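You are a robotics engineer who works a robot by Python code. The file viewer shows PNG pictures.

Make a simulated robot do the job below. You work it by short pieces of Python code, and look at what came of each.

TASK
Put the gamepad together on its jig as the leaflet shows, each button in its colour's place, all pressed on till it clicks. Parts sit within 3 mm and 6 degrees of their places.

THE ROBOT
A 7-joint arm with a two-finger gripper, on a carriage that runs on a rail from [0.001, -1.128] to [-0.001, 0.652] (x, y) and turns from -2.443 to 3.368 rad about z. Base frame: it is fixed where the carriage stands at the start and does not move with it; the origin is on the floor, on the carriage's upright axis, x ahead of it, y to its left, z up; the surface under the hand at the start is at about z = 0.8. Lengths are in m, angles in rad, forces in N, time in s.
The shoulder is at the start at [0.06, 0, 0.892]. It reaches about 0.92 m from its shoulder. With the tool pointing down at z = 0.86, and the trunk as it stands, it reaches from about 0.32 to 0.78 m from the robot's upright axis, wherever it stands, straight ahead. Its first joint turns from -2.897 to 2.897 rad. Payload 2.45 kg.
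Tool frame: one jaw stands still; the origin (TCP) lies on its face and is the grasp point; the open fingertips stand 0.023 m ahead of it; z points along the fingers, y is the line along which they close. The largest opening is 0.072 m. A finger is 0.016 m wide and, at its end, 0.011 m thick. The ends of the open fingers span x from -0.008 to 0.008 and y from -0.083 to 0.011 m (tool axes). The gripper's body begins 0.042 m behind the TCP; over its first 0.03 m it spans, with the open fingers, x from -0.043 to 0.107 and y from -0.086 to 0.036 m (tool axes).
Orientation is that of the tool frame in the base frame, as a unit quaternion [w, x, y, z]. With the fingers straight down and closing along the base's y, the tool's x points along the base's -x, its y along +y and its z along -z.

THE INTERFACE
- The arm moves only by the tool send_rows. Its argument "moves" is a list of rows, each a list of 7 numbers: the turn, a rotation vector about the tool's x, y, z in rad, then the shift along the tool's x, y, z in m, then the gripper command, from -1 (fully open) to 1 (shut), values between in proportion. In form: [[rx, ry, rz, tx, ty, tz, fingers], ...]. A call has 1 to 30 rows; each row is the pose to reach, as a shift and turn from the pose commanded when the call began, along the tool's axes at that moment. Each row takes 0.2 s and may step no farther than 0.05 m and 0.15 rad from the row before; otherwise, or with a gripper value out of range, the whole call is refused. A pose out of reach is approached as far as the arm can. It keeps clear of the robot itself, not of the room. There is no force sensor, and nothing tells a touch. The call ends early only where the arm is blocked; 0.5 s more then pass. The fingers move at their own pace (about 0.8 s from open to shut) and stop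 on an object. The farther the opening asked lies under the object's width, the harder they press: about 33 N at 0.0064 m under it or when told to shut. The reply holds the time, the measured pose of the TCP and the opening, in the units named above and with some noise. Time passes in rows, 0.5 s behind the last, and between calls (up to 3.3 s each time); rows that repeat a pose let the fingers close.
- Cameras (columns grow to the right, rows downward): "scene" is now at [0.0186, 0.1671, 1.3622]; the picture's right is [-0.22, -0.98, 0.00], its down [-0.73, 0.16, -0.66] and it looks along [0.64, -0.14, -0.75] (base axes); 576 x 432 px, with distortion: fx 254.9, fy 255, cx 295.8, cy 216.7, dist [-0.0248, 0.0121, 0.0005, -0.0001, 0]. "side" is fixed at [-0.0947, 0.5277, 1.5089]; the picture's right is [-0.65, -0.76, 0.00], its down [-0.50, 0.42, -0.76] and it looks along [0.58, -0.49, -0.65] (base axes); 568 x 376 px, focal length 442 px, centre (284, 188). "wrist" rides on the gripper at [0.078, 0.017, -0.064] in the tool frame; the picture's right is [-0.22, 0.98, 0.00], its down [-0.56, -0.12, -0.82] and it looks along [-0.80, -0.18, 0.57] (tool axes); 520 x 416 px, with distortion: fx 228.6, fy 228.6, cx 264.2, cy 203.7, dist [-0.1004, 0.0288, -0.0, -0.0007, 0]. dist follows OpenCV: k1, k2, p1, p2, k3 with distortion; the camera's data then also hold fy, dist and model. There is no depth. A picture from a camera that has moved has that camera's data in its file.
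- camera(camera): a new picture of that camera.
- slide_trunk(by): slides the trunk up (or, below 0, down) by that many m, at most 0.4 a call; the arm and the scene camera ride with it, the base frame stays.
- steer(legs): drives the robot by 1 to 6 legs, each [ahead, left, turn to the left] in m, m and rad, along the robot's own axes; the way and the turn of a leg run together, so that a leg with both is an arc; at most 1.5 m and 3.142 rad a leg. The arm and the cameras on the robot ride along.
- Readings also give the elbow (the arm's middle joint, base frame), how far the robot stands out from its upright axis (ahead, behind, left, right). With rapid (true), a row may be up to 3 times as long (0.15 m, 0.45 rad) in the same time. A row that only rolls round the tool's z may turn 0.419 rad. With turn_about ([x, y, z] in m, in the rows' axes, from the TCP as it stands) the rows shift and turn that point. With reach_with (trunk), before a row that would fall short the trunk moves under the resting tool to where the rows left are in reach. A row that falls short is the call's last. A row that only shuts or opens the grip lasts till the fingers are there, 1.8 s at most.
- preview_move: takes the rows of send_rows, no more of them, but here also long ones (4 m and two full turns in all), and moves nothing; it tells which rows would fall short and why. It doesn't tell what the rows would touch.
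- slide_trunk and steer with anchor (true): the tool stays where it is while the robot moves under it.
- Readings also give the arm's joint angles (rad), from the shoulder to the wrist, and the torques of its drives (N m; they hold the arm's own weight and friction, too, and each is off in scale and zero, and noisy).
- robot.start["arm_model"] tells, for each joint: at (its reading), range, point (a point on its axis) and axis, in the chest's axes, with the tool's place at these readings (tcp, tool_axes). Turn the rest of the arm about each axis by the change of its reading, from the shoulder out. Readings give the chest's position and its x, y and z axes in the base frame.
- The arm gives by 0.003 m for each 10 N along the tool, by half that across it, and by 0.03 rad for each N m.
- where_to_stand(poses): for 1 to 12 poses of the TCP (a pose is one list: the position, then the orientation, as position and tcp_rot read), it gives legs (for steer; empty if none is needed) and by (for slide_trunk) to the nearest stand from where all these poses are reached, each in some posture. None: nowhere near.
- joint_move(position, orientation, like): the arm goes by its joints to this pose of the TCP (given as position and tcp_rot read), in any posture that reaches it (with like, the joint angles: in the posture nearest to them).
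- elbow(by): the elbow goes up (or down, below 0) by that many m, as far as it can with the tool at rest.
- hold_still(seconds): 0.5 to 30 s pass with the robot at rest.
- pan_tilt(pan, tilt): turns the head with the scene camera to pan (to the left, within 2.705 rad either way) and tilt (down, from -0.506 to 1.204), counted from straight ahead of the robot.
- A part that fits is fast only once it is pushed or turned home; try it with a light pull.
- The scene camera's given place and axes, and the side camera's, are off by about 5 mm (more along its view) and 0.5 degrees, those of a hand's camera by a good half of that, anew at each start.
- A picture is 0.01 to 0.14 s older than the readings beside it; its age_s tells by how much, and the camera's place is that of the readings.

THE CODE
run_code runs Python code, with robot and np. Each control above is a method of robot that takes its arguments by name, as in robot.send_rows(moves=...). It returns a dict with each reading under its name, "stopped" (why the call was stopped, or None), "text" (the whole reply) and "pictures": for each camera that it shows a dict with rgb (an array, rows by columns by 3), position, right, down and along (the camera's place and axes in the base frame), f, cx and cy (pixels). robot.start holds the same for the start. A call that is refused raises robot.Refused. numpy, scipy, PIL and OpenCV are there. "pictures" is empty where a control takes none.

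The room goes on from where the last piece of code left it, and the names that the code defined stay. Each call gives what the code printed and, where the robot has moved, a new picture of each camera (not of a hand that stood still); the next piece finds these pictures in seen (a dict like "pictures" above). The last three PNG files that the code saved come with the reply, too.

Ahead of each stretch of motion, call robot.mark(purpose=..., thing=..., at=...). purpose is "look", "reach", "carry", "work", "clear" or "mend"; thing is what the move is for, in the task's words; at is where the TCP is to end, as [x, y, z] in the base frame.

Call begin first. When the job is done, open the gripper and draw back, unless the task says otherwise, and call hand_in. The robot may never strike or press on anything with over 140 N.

Request:
begin()

```text
The code runs in /workdir/runs/start0.
t: 0.0
position: [0.3464, -0.1185, 1.1206]
tcp_rot: [-0.001, 0.0, 1.0, 0.0]
grip_width: 0.0719
joint angles: [0.435, -0.133, 0.035, 1.812, -0.539, 1.761, -0.944]
joint torques: [0.63, -6.01, -1.2, -9.0, -0.1, -0.06, -0.07]
elbow: [0.0458, 0.0086, 1.3012]
trunk travel left (down, up): [-0.375, 0.215]
robot x, y, heading: [0.006, 0.0007, -0.002]
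stands out: [0.412, 0.228, 0.862, 1.338]
chest position: [0.0002, 0.0002, 0.8924]
chest axes: [[1.0, 0.0, 0.0], [0.0, 1.0, 0.0], [0.0, 0.0, 1.0]]
head pan, tilt: [-0.218, 0.852]
at 0 s; pictures: scene, wrist, side
```

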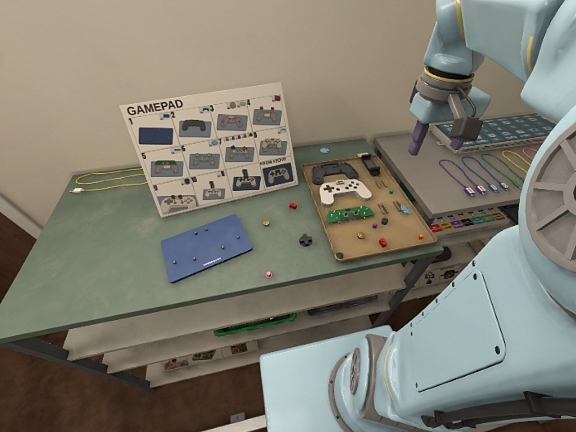

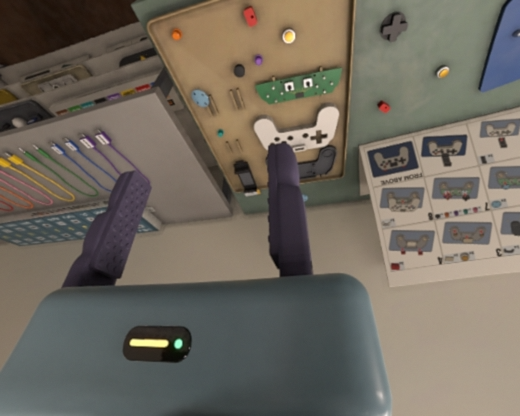

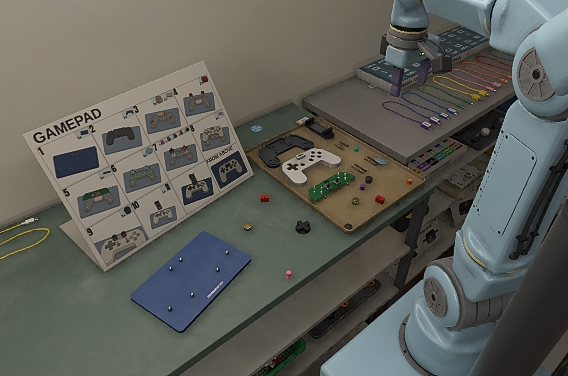

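```python
import cv2, os
from PIL import Image
print(robot.start.keys())
for k,v in robot.start.items():
    if k not in('pictures',): print(k, v)
for n,p in robot.start['pictures'].items():
    print(n,{k:(v if k!='rgb' else v.shape) for k,v in p.items()})
def crop(img,x0,y0,x1,y1,s,fn):
    c=img[y0:y1,x0:x1]
    c=cv2.resize(c,None,fx=s,fy=s,interpolation=cv2.INTER_LANCZOS4)
    Image.fromarray(c).save(fn)
P=robot.start['pictures']
crop(P['scene']['rgb'],110,70,310,230,6,'a.png')
crop(P['side']['rgb'],10,50,270,280,5,'b.png')
crop(P['scene']['rgb'],240,130,450,290,6,'c.png')
```

```text
dict_keys(['stopped', 'text', 't', 'position', 'tcp_rot', 'grip_width', 'joint angles', 'joint torques', 'elbow', 'trunk travel left (down, up)', 'robot x, y, heading', 'stands out', 'chest position', 'chest axes', 'head pan, tilt', 'pictures', 'arm_model'])
stopped None
text t: 0.0
position: [0.3464, -0.1185, 1.1206]
tcp_rot: [-0.001, 0.0, 1.0, 0.0]
grip_width: 0.0719
joint angles: [0.435, -0.133, 0.035, 1.812, -0.539, 1.761, -0.944]
joint torques: [0.63, -6.01, -1.2, -9.0, -0.1, -0.06, -0.07]
elbow: [0.0458, 0.0086, 1.3012]
trunk travel left (down, up): [-0.375, 0.215]
robot x, y, heading: [0.006, 0.0007, -0.002]
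stands out: [0.412, 0.228, 0.862, 1.338]
chest position: [0.0002, 0.0002, 0.8924]
chest axes: [[1.0, 0.0, 0.0], [0.0, 1.0, 0.0], [0.0, 0.0, 1.0]]
head pan, tilt: [-0.218, 0.852]
t 0.0
position [0.3464, -0.1185, 1.1206]
tcp_rot [-0.001, 0.0, 1.0, 0.0]
grip_width 0.0719
joint angles [0.435, -0.133, 0.035, 1.812, -0.539, 1.761, -0.944]
joint torques [0.63, -6.01, -1.2, -9.0, -0.1, -0.06, -0.07]
elbow [0.0458, 0.0086, 1.3012]
trunk travel left (down, up) [-0.375, 0.215]
robot x, y, heading [0.006, 0.0007, -0.002]
stands out [0.412, 0.228, 0.862, 1.338]
chest position [0.0002, 0.0002, 0.8924]
chest axes [[1.0, 0.0, 0.0], [0.0, 1.0, 0.0], [0.0, 0.0, 1.0]]
head pan, tilt [-0.218, 0.852]
arm_model {'at': [0.43441, -0.13177, 0.03526, 1.81095, -0.53983, 1.76121, -0.94475], 'range': [[-2.86234, 2.86234], [-1.46608, 2.05949], [-2.56563, 2.56563], [0.03491, 2.56563], [-2.86234, 2.86234], [-2.86234, 2.86234], [-3.00197, 3.00197]], 'point': [[0.06, 0.0, -0.1684], [0.06, 0.0, 0.0], [0.0455, 0.0067, 0.1207], [0.0466, 0.0077, 0.4074], [0.1454, -0.0339, 0.4342], [0.3472, -0.1192, 0.4104], [0.3472, -0.1192, 0.3404]], 'axis': [[0.0, 0.0, -1.0], [0.4208, 0.9071, 0.0], [-0.1192, 0.0553, 0.9913], [0.3889, 0.9213, -0.0046], [0.9157, -0.3871, -0.1081], [0.7017, 0.5075, -0.5], [0.0001, 0.0001, -1.0]], 'slides': [False, False, False, False, False, False, False], 'tcp': [0.3473, -0.1192, 0.2288], 'tool_axes': [[-1.0, 0.0, -0.0001], [0.0, 1.0, 0.0001], [0.0001, 0.0001, -1.0]]}
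scene {'position': array([0.0186, 0.1671, 1.3622]), 'right': array([-0.2173, -0.9761,  0.    ]), 'down': array([-0.7342,  0.1634, -0.659 ]), 'along': array([ 0.6433, -0.1432, -0.7521]), 'f': 254.9, 'cx': 295.8, 'cy': 216.7, 'fy': 255.0, 'dist': array([-0.0248,  0.0121,  0.0005, -0.0001,  0.    ]), 'model': 'radial', 'age_s': 0.033, 'rgb': (432, 576, 3)}
wrist {'position': array([ 0.2675, -0.1021,  1.1859]), 'right': array([ 0.2181,  0.9759, -0.0012]), 'down': array([ 0.559 , -0.1239,  0.8198]), 'along': array([ 0.7999, -0.1796, -0.5726]), 'f': 228.6, 'cx': 264.2, 'cy': 203.7, 'fy': 228.6, 'dist': array([-0.1004,  0.0288, -0.    , -0.0007,  0.    ]), 'model': 'radial', 'age_s': 0.041, 'rgb': (416, 520, 3)}
side {'position': array([-0.0947,  0.5277,  1.5089]), 'right': array([-0.6492, -0.7606,  0.    ]), 'down': array([-0.4968,  0.424 , -0.7572]), 'along': array([ 0.576 , -0.4916, -0.6532]), 'f': 441.7, 'cx': 284.0, 'cy': 188.0, 'age_s': 0.03, 'rgb': (376, 568, 3)}
at 0 s; pictures: a.png, b.png, c.png
```

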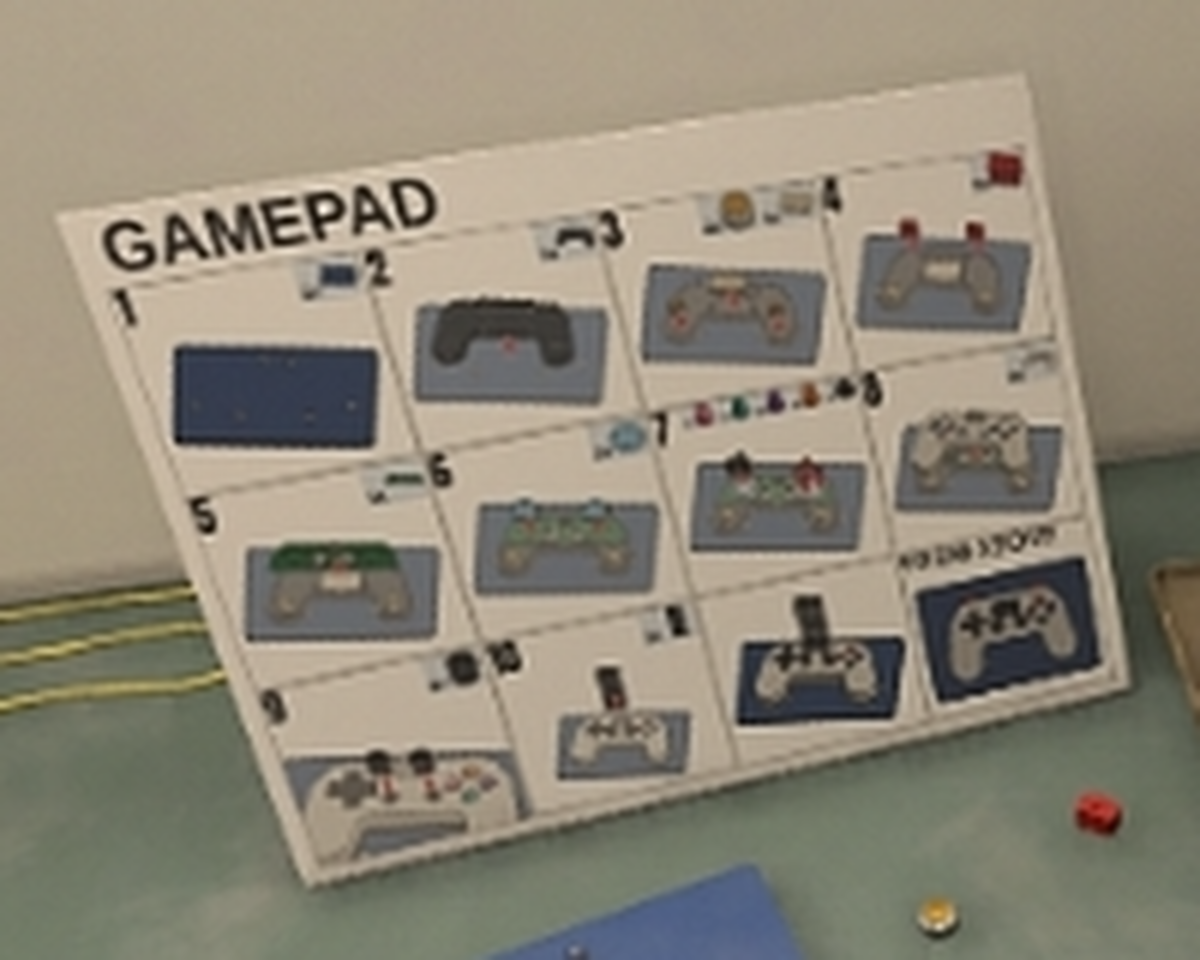

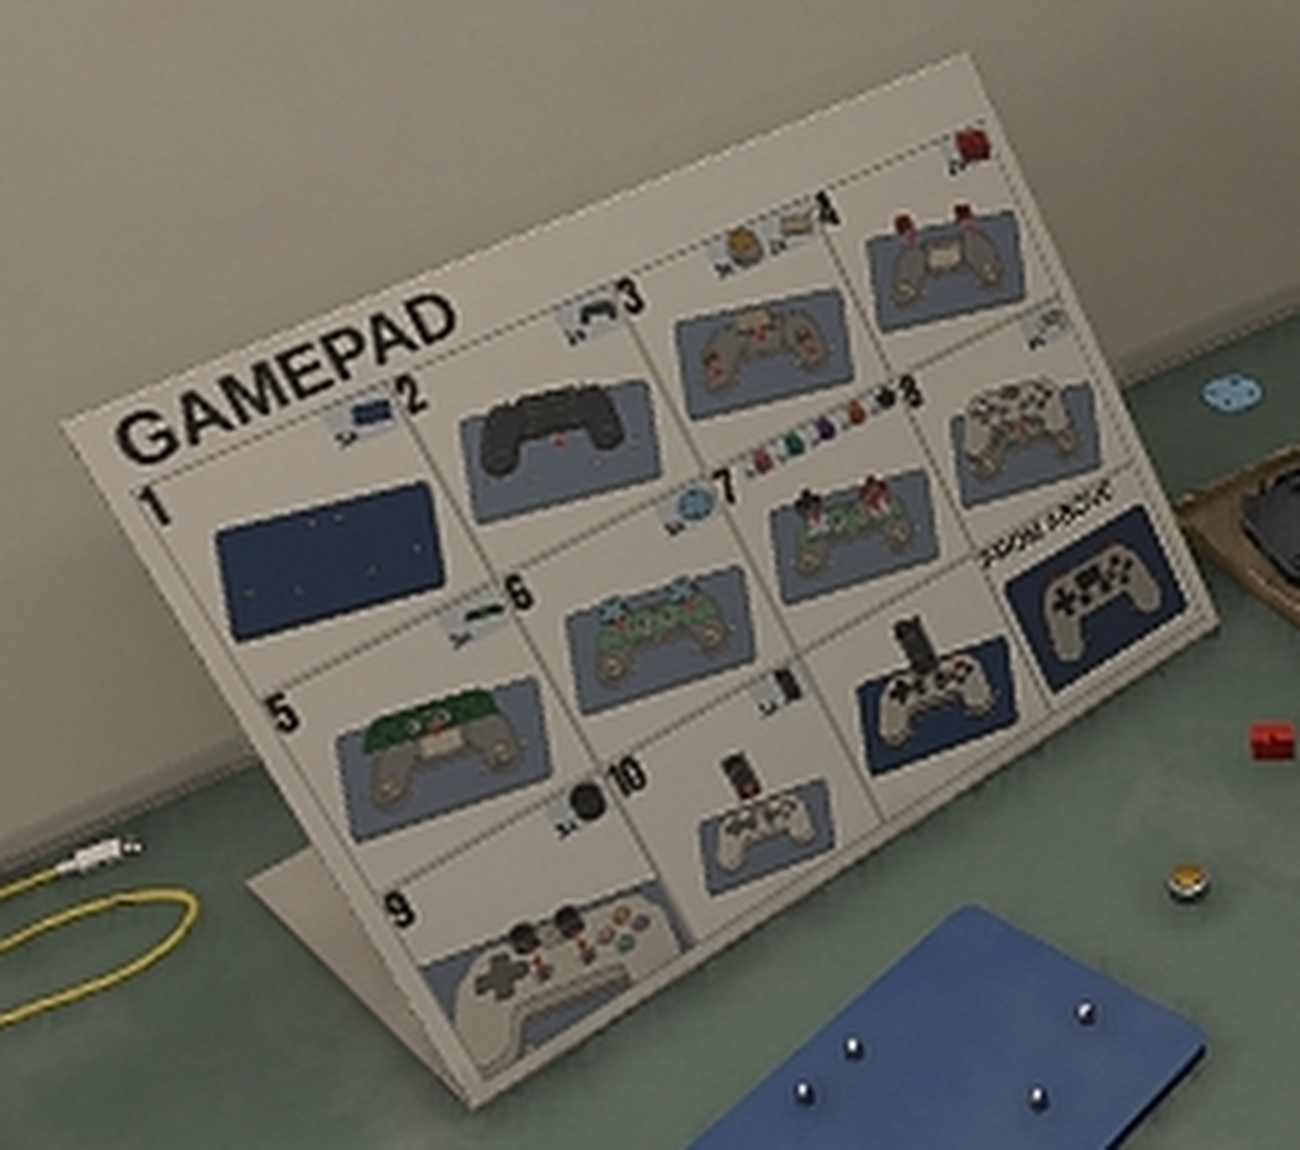

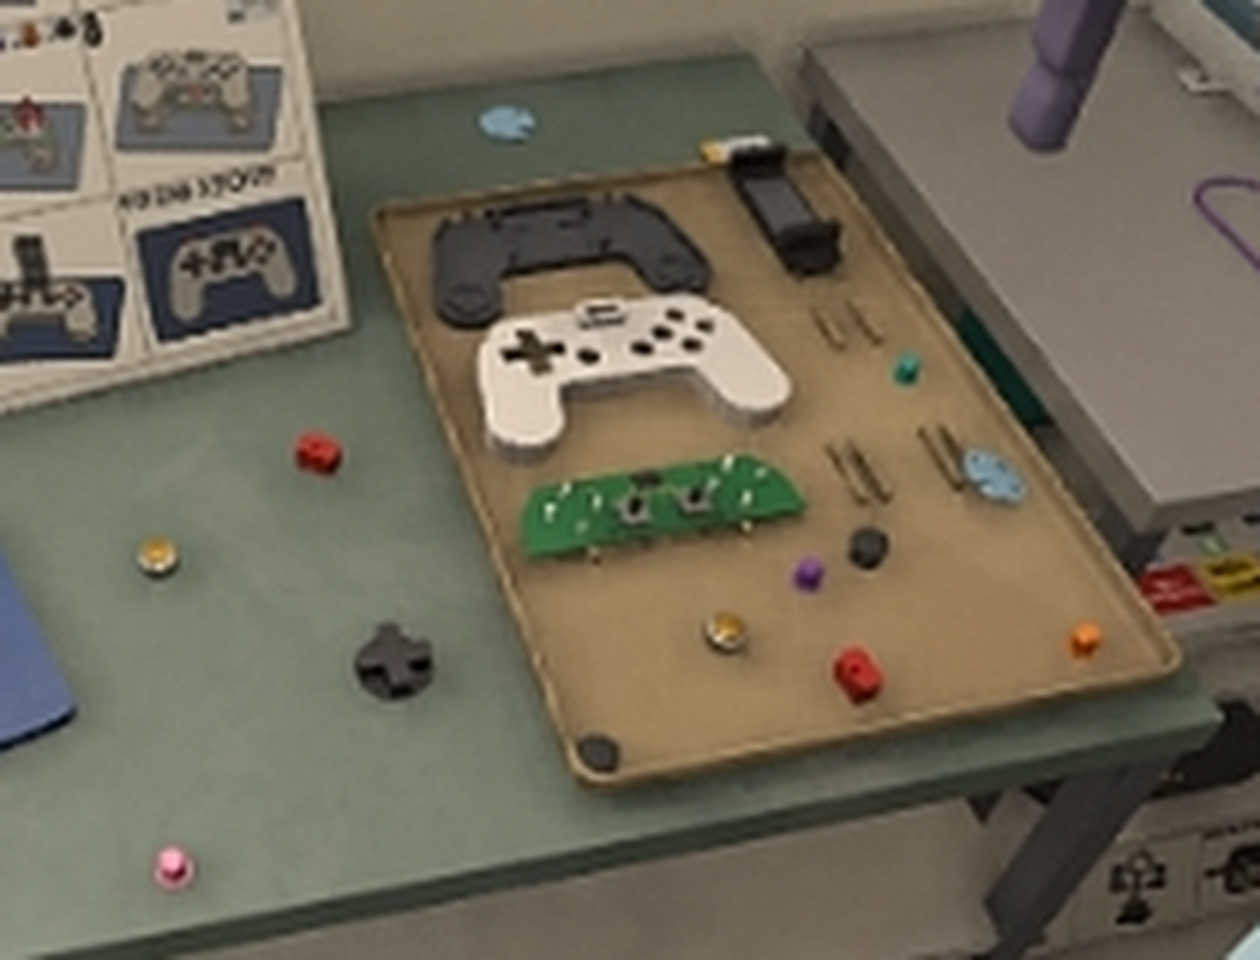

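```python
def avg(cam,n=8):
    ims=[];
    for i in range(n):
        r=robot.camera(camera=cam); p=r['pictures'][cam]; ims.append(p['rgb'].astype(np.float32))
    q=dict(p); q['rgb']=np.clip(np.mean(ims,0)+0.5,0,255).astype(np.uint8); q['std']=np.std(ims,0).mean()
    return q
import time
t0=time.time()
S0={c:avg(c) for c in ['scene','side','wrist']}
print(time.time()-t0,[S0[c]['std'] for c in S0])
r=robot.camera(camera='wrist'); print(r['text'])
crop(S0['wrist']['rgb'],130,0,370,220,5,'a.png')
crop(np.ascontiguousarray(S0['wrist']['rgb'][::-1,::-1]),0,120,170,310,6,'b.png')
crop(S0['side']['rgb'],230,100,440,250,6,'c.png')
```

```text
16.192723751068115 [np.float32(0.73500127), np.float32(0.69003206), np.float32(5.855489)]
taken
at 0 s; pictures: a.png, b.png, c.png
```

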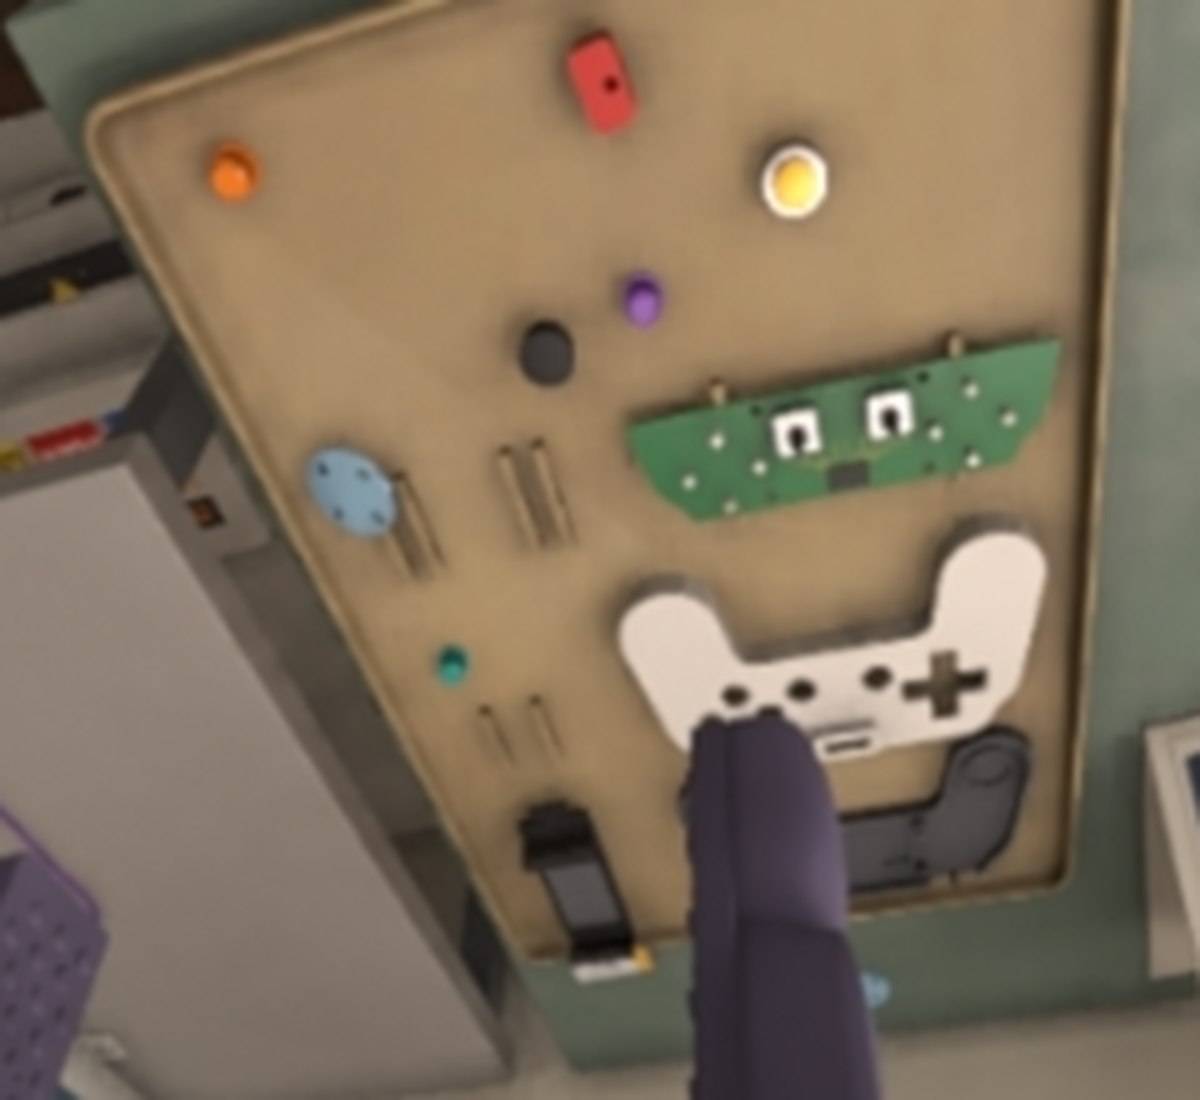

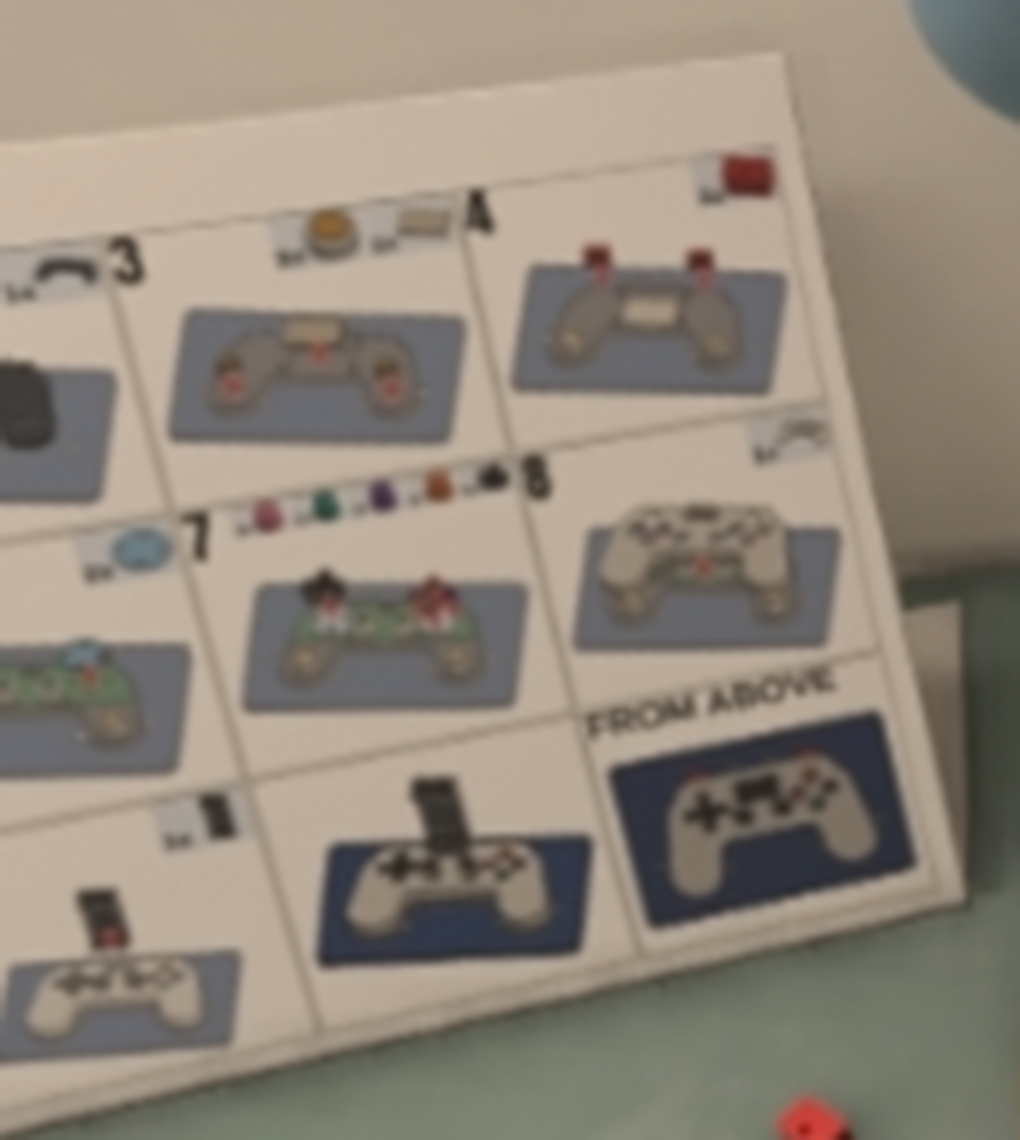

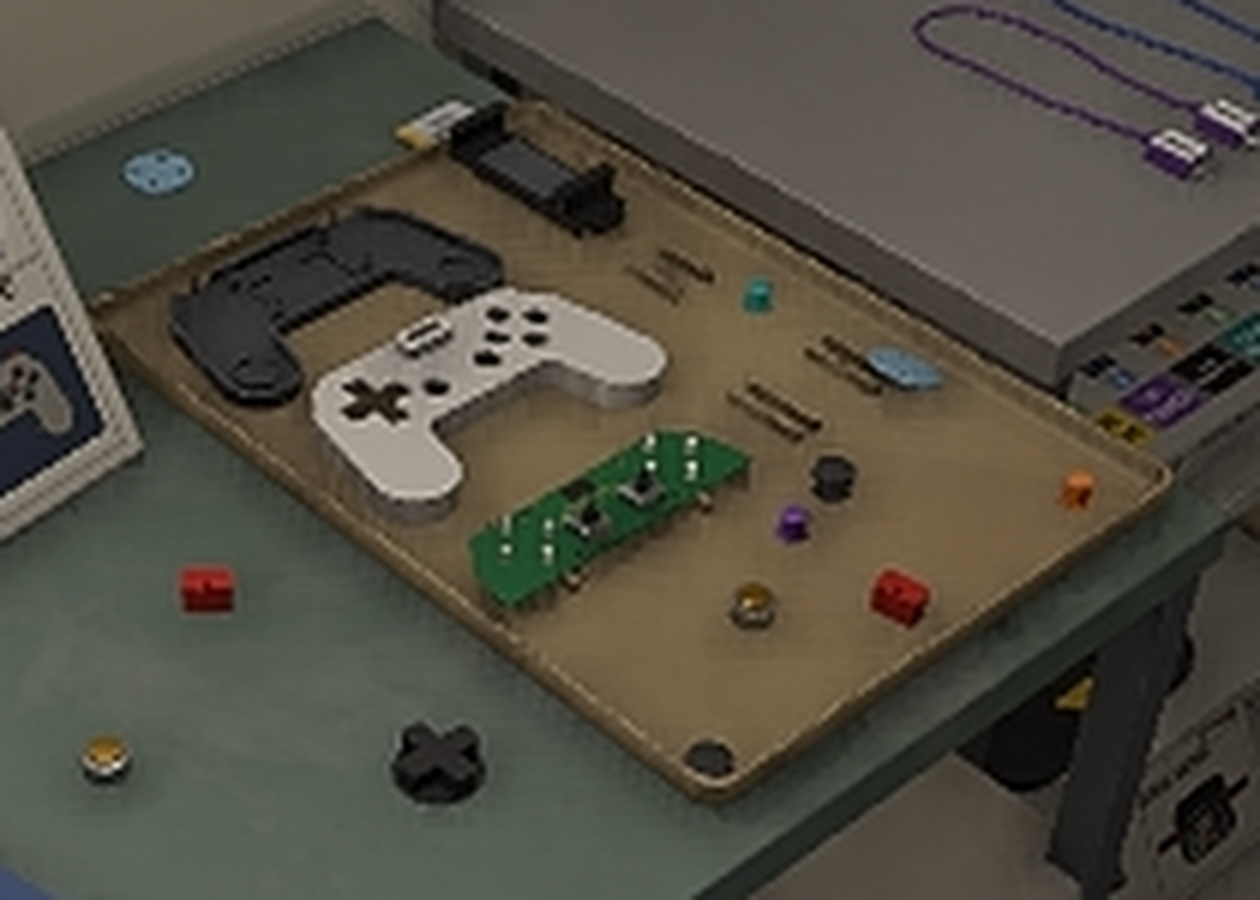

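```python
from scipy.spatial.transform import Rotation as Rot
from scipy.optimize import least_squares
np.set_printoptions(precision=4,suppress=True,linewidth=150)
def camR(p): return np.array([p['right'],p['down'],p['along']],float)
def camK(p): return np.array([[p['f'],0,p['cx']],[0,p.get('fy',p['f']),p['cy']],[0,0,1.]])
def proj(p,X):
    X=np.asarray(X,float); c=(X-p['position'])@camR(p).T
    x=c[...,0]/c[...,2]; y=c[...,1]/c[...,2]
    d=p.get('dist',None)
    if d is not None:
        k1,k2,p1,p2,k3=d; r2=x*x+y*y; s=1+k1*r2+k2*r2**2+k3*r2**3
        x,y=x*s+2*p1*x*y+p2*(r2+2*x*x), y*s+p1*(r2+2*y*y)+2*p2*x*y
    return np.stack([p['f']*x+p['cx'],p.get('fy',p['f'])*y+p['cy']],-1)
def ray(p,uv):
    uv=np.asarray(uv,float).reshape(-1,1,2)
    d=p.get('dist',np.zeros(5))
    n=cv2.undistortPointsIter(uv,camK(p),np.asarray(d,float),None,None,(3,50,1e-10)).reshape(-1,2)
    v=np.c_[n,np.ones(len(n))]@camR(p); return v/np.linalg.norm(v,axis=1,keepdims=True)
def bp(p,uv,z):
    v=ray(p,uv); t=(z-p['position'][2])/v[:,2]; r=p['position']+v*t[:,None]
    return r[0] if np.ndim(uv)==1 else r
def tri(obs):
    A=np.zeros((3,3));b=np.zeros(3)
    for p,uv in obs:
        v=ray(p,uv)[0];M=np.eye(3)-np.outer(v,v);A+=M;b+=M@p['position']
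    X=np.linalg.solve(A,b)
    return X,[np.round(proj(p,X)-uv,2) for p,uv in obs]
def ortho(p,x0,x1,y0,y1,z,res=0.0005,grid=0.02,fn=None,lab=True):
    # picture: up=+x, left=+y
    xs=np.arange(x1,x0,-res); ys=np.arange(y1,y0,-res)
    X,Y=np.meshgrid(xs,ys,indexing='ij'); W=np.stack([X,Y,np.full_like(X,z)],-1)
    uv=proj(p,W).astype(np.float32)
    im=cv2.remap(p['rgb'],uv[...,0],uv[...,1],cv2.INTER_CUBIC)
    if grid:
        ov=im.copy()
        for x in np.arange(np.ceil(x0/grid)*grid,x1,grid):
            i=int(round((x1-x)/res)); cv2.line(ov,(0,i),(im.shape[1],i),(255,255,0),1)
        for y in np.arange(np.ceil(y0/grid)*grid,y1,grid):
            j=int(round((y1-y)/res)); cv2.line(ov,(j,0),(j,im.shape[0]),(255,255,0),1)
        im=cv2.addWeighted(im,0.8,ov,0.2,0)
        for x in np.arange(np.ceil(x0/grid)*grid,x1,grid):
            i=int(round((x1-x)/res)); cv2.putText(im,'%.3f'%x,(0,i),0,0.4,(255,255,0),1)
        for y in np.arange(np.ceil(y0/grid)*grid,y1,grid):
            j=int(round((y1-y)/res)); cv2.putText(im,'%.3f'%y,(j-18,12),0,0.4,(255,255,0),1)
    if fn: Image.fromarray(im).save(fn)
    return im
for c,fn in zip(['scene','side','wrist'],'abc'):
    ortho(S0[c],0.28,0.88,-0.33,0.47,0.80,0.0006,0.05,fn+'.png')
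```

```text
at 0 s; pictures: a.png, b.png, c.png
```

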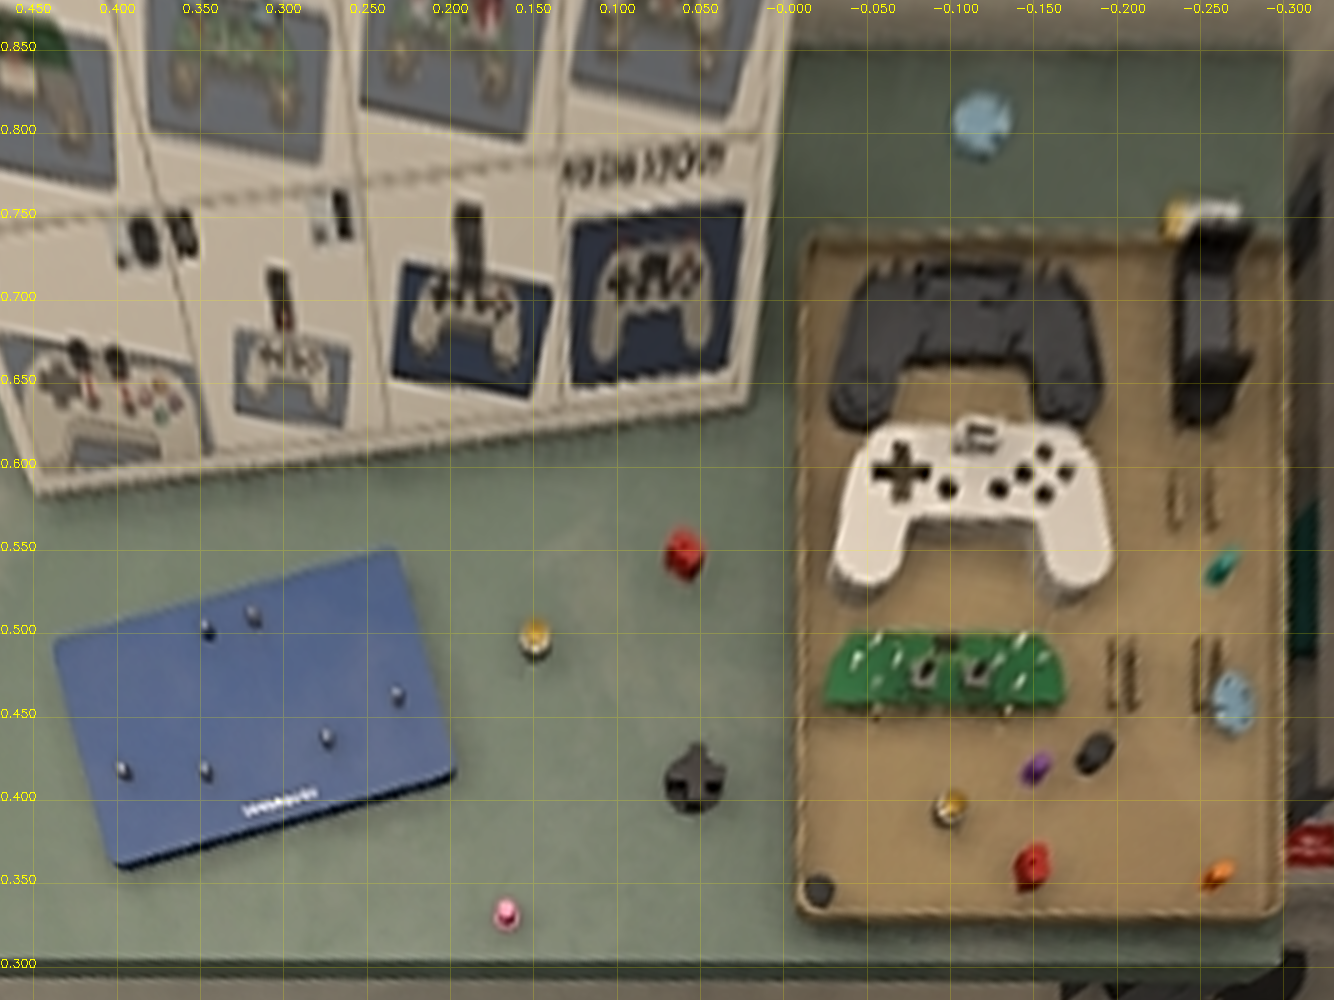

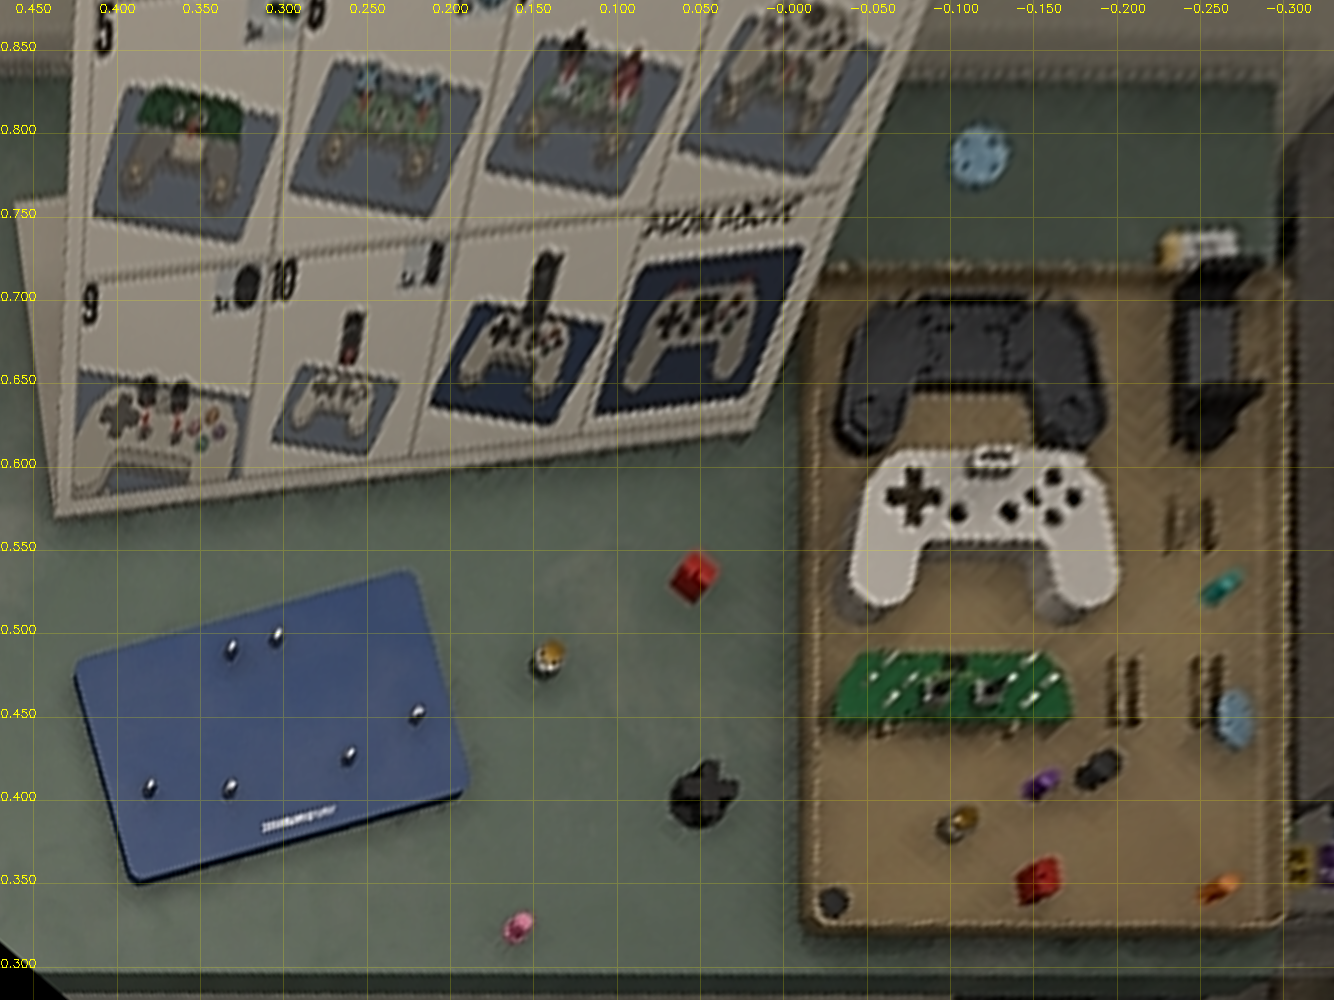

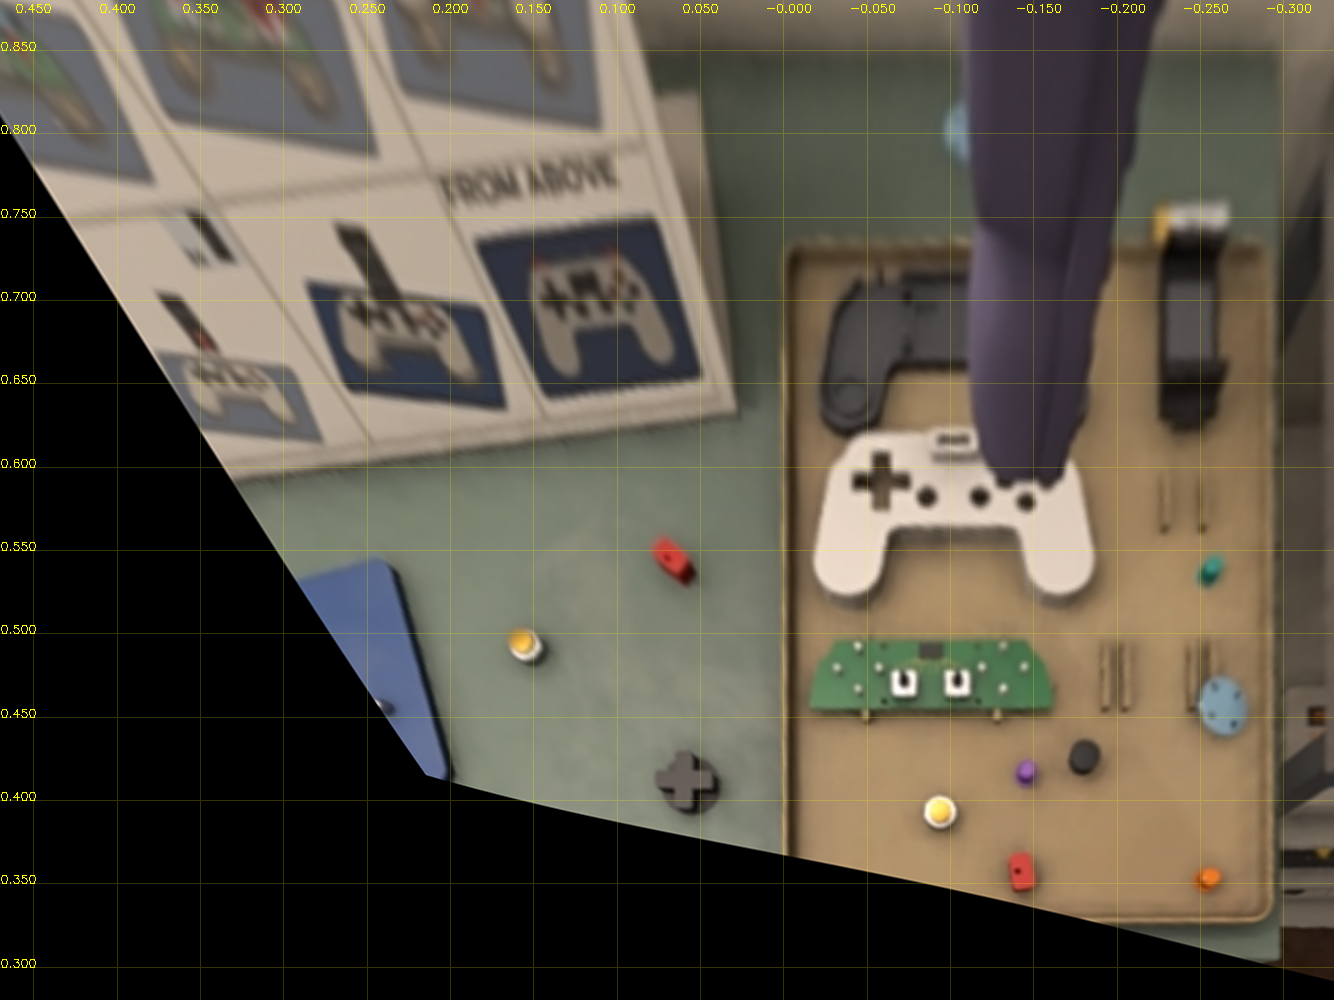

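```python
for i in range(4):
    r=robot.camera(camera='wrist'); p=r['pictures']['wrist']; print(p['position'],p['along'],p['right'],p['rgb'].mean(), list(r.keys()))
# leaflet corners
for nm,a,b in [('TL',(110+55/6,70+213/6),(10+60/5,50+420/5)),('TR',(110+1025/6,70+72/6),(10+968/5,50+52/5)),('BL',(110+308/6,70+887/6),(10+470/5,50+1110/5)),('BR',(110+1132/6,70+688/6),(10+1220/5,50+627/5))]:
    print(nm,tri([(S0['scene'],np.array(a)-.5),(S0['side'],np.array(b)-.5)]))
def q2R(q): return Rot.from_quat([q[1],q[2],q[3],q[0]]).as_matrix()
def R2q(R):
    q=Rot.from_matrix(R).as_quat(); return [float(q[3]),float(q[0]),float(q[1]),float(q[2])]
R_DOWN=np.diag([-1.,1,-1])
def ori(yaw=0,pitch=0,roll=0):
    # yaw about base z; pitch>0: fingers lean ahead (away from the camera side); degrees
    return Rot.from_euler('z',yaw,degrees=True).as_matrix()@Rot.from_euler('y',-pitch,degrees=True).as_matrix()@Rot.from_euler('x',roll,degrees=True).as_matrix()@R_DOWN
print(ori(0,20))
for nm,pos,o in [('pad',[0.80,-0.10,0.824],ori(0,0)),('pad15',[0.79,-0.10,0.824],ori(0,15)),('batt',[0.745,-0.23,0.826],ori(0)),('batt90',[0.76,-0.25,0.826],ori(-90)),('jig',[0.46,0.32,0.84],ori(15)),('pink',[0.325,0.17,0.824],ori(0)),('stick',[0.34,-0.02,0.83],ori(0))]:
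    r=robot.where_to_stand(poses=[list(map(float,pos))+R2q(o)]); print(nm,r['text'])
```

```text
[ 0.2675 -0.1021  1.1859] [ 0.7999 -0.1796 -0.5726] [ 0.2181  0.9759 -0.0012] 108.39479166666666 ['stopped', 'text', 'taken', 'pictures']
[ 0.2675 -0.1021  1.1859] [ 0.7999 -0.1796 -0.5726] [ 0.2181  0.9759 -0.0012] 107.85863227317554 ['stopped', 'text', 'taken', 'pictures']
[ 0.2675 -0.1021  1.1859] [ 0.7999 -0.1796 -0.5726] [ 0.2181  0.9759 -0.0012] 103.01398083086785 ['stopped', 'text', 'taken', 'pictures']
[ 0.2675 -0.1021  1.1859] [ 0.7999 -0.1796 -0.5726] [ 0.2181  0.9759 -0.0012] 110.92892936390533 ['stopped', 'text', 'taken', 'pictures']
TL (array([0.7016, 0.4554, 1.0779]), [array([0.16, 1.83]), array([-0.52, -2.37])])
TR (array([0.7483, 0.0495, 1.0785]), [array([-0.38,  1.96]), array([-0.03, -2.28])])
BL (array([0.5617, 0.4394, 0.8157]), [array([0.15, 1.47]), array([-0.86, -1.99])])
BR (array([0.6123, 0.0271, 0.8151]), [array([0.02, 1.76]), array([-0.74, -2.12])])
[[-0.9397  0.      0.342 ]
 [ 0.      1.      0.    ]
 [-0.342   0.     -0.9397]]
pad legs: None
by: None
pad15 legs: []
by: 0.1
batt legs: [[0.0001, -0.1492, 0.0]]
by: 0.1
batt90 legs: None
by: None
jig legs: []
by: 0.0
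pink legs: []
by: 0.0
stick legs: []
by: 0.0
at 0 s; pictures: scene, wrist, side
```

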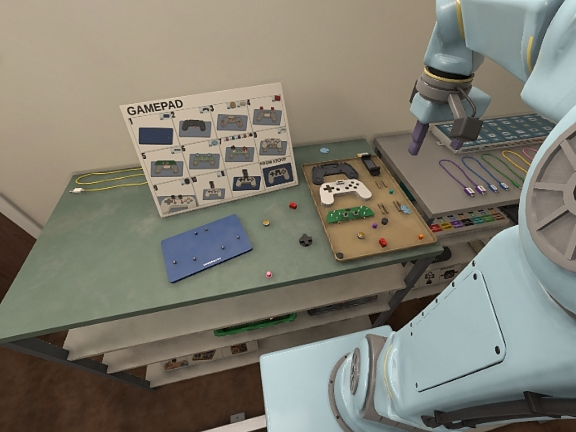

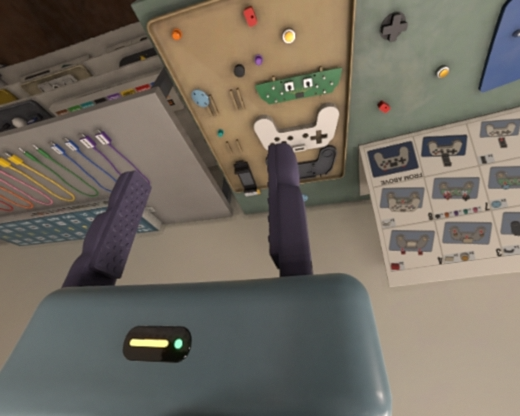

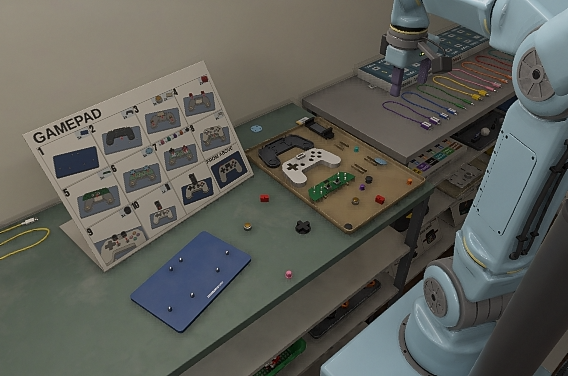

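```python
import pickle
class St: pass
C=St(); C.p=np.array([0.3470,-0.1190,1.1210]); C.R=R_DOWN.copy(); C.g=-1.0; C.log=[]
CAMP=np.array([0.078,0.017,-0.064])
def gcmd(w): return float(np.clip(1-2*w/0.072,-1,1))
def rowsfor(poses):
    return [[*map(float,Rot.from_matrix(C.R.T@R).as_rotvec()),*map(float,C.R.T@(p-C.p)),float(g)] for p,R,g in poses]
def path(wps,v=0.045,w=0.13,blend=0.03,ease=True):
    # wps: list of (pos,R or None,g or None); rounded corners, eased ends
    P=[C.p.copy()];Rs=[C.R.copy()];G=[C.g]
    for p,R,g in wps:
        P.append(np.array(p,float));Rs.append(Rs[-1] if R is None else R);G.append(G[-1] if g is None else g)
    L=[max(np.linalg.norm(P[i+1]-P[i])/v,Rot.from_matrix(Rs[i].T@Rs[i+1]).magnitude()/w,1e-3) for i in range(len(wps))]
    T=np.r_[0,np.cumsum(L)]
    def at(t):
        i=min(max(np.searchsorted(T,t,'right')-1,0),len(L)-1); s=(t-T[i])/L[i]
        p=P[i]+(P[i+1]-P[i])*s
        for k in range(1,len(P)-1):
            b=min(blend/v,L[k-1]/2,L[k]/2)
            if abs(t-T[k])<b:
                u=(t-T[k]+b)/(2*b); A=P[k]-(P[k]-P[k-1])*b/L[k-1]; B=P[k]+(P[k+1]-P[k])*b/L[k]
                p=(1-u)**2*A+2*u*(1-u)*P[k]+u*u*B
        R=Rs[i]@Rot.from_rotvec(Rot.from_matrix(Rs[i].T@Rs[i+1]).as_rotvec()*s).as_matrix()
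        return p,R,G[i]+(G[i+1]-G[i])*min(1,s*1.5)
    tot=T[-1]
    n=int(np.ceil(tot))
    st=np.ones(n)
    if ease and tot>1.2:
        n=int(np.ceil(tot+1.0)); st=np.ones(n); st[0]=0.6; st[-1]=0.4
    ts=np.cumsum(st)/st.sum()*tot
    return [at(t) for t in ts]
def send(poses,quiet=False,**kw):
    r=None
    for i in range(0,len(poses),30):
        ch=poses[i:i+30]
        r=robot.send_rows(moves=rowsfor(ch),**kw)
        C.p,C.R,C.g=ch[-1][0].copy(),ch[-1][1].copy(),ch[-1][2]
        C.last=r
        if r['stopped'] or 'short' in r['text']:
            print('!!',r['text']); break
    rep(r,quiet); return r
def rep(r,quiet=False):
    C.last=r
    Rm=q2R(r['tcp_rot']); dp=np.array(r['position'])-C.p; dr=Rot.from_matrix(Rm@C.R.T).as_rotvec()
    C.log.append(dict(t=r['t'],p=C.p.copy(),R=C.R.copy(),pm=np.array(r['position']),Rm=Rm,q=np.array(r['joint angles']),tau=np.array(r['joint torques']),w=r['grip_width'],chest=np.array(r['chest position'])))
    if not quiet: print('t %.1f cmd'%r['t'],C.p,'dp mm',np.round(dp*1e3,1),'dr mrad',np.round(dr*1e3,1),'w %.4f'%r['grip_width'],'q',np.round(r['joint angles'],2),'tau',r['joint torques'],'chest z',r['chest position'][2])
def go(wps,**kw): return send(path(wps,**kw))
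def prev(wps,**kw):
    ps=path(wps,**kw)
    if len(ps)>30: ps=[ps[int(i)] for i in np.linspace(0,len(ps)-1,30)]
    r=robot.preview_move(moves=rowsfor(ps)); print(len(ps),r['text']); return r
def mark(purpose,thing,at): robot.mark(purpose=purpose,thing=thing,at=[float(a) for a in at])
V={}
def shot(name,n=6):
    ims=[]
    for i in range(n):
        p=robot.camera(camera='wrist')['pictures']['wrist']; ims.append(p['rgb'].astype(np.float32))
    q=dict(p); f=np.mean(ims,0); q['rgb']=np.clip(f+0.5,0,255).astype(np.uint8)
    q['cp']=C.p.copy();q['cR']=C.R.copy();q['pm']=C.log[-1]['pm'];q['Rm']=C.log[-1]['Rm'];q['w']=C.log[-1]['w']
    V[name]=q; pickle.dump(V,open('V.pkl','wb')); return q
S0['wrist'].update(cp=C.p.copy(),cR=C.R.copy(),pm=np.array(robot.start['position']),Rm=q2R(robot.start['tcp_rot']),w=0.072); V['start']=S0['wrist']
BL=np.array([0.572,0.445,0.803]);BR=np.array([0.625,0.027,0.803]);TL=np.array([0.71,0.46,1.072])
eu=(BR-BL)/np.linalg.norm(BR-BL); ev=TL-BL; ev-=eu*(ev@eu); ev/=np.linalg.norm(ev); nn=np.cross(eu,ev); print(nn)
RA=ori(20,10)
camA=BL+eu*0.29+ev*0.175+nn*0.185
pA=camA-RA@CAMP; print(camA,pA,'tip clearance',(pA+RA@np.array([0,-0.083,0.023])-BL)@nn,(pA+RA@np.array([-0.043,-0.086,-0.042])-BL)@nn)
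prev([(pA,RA,None)])
mark('look','leaflet',pA)
go([(pA,RA,None)])
q=shot('leafA')
crop(np.ascontiguousarray(q['rgb'][::-1,::-1]),0,120,520,416,3,'a.png')
```

```text
[-0.8816 -0.1118  0.4585]
[0.525  0.1467 1.0433] [0.6134 0.1608 0.9939] tip clearance 0.05260807765191046 0.05787409154871674
11 every row is in reach
t 2.8 cmd [0.6134 0.1608 0.9939] dp mm [ 0.4 -1.3 -0.4] dr mrad [5.3 2.6 0.6] w 0.0719 q [-0.06  0.5   0.34  1.39 -0.54  1.3  -0.3 ] tau [1.31, -17.07, 1.04, -8.54, -0.05, -0.29, -0.04] chest z 0.8924
at 3 s; pictures: scene, wrist, side, a.png
```

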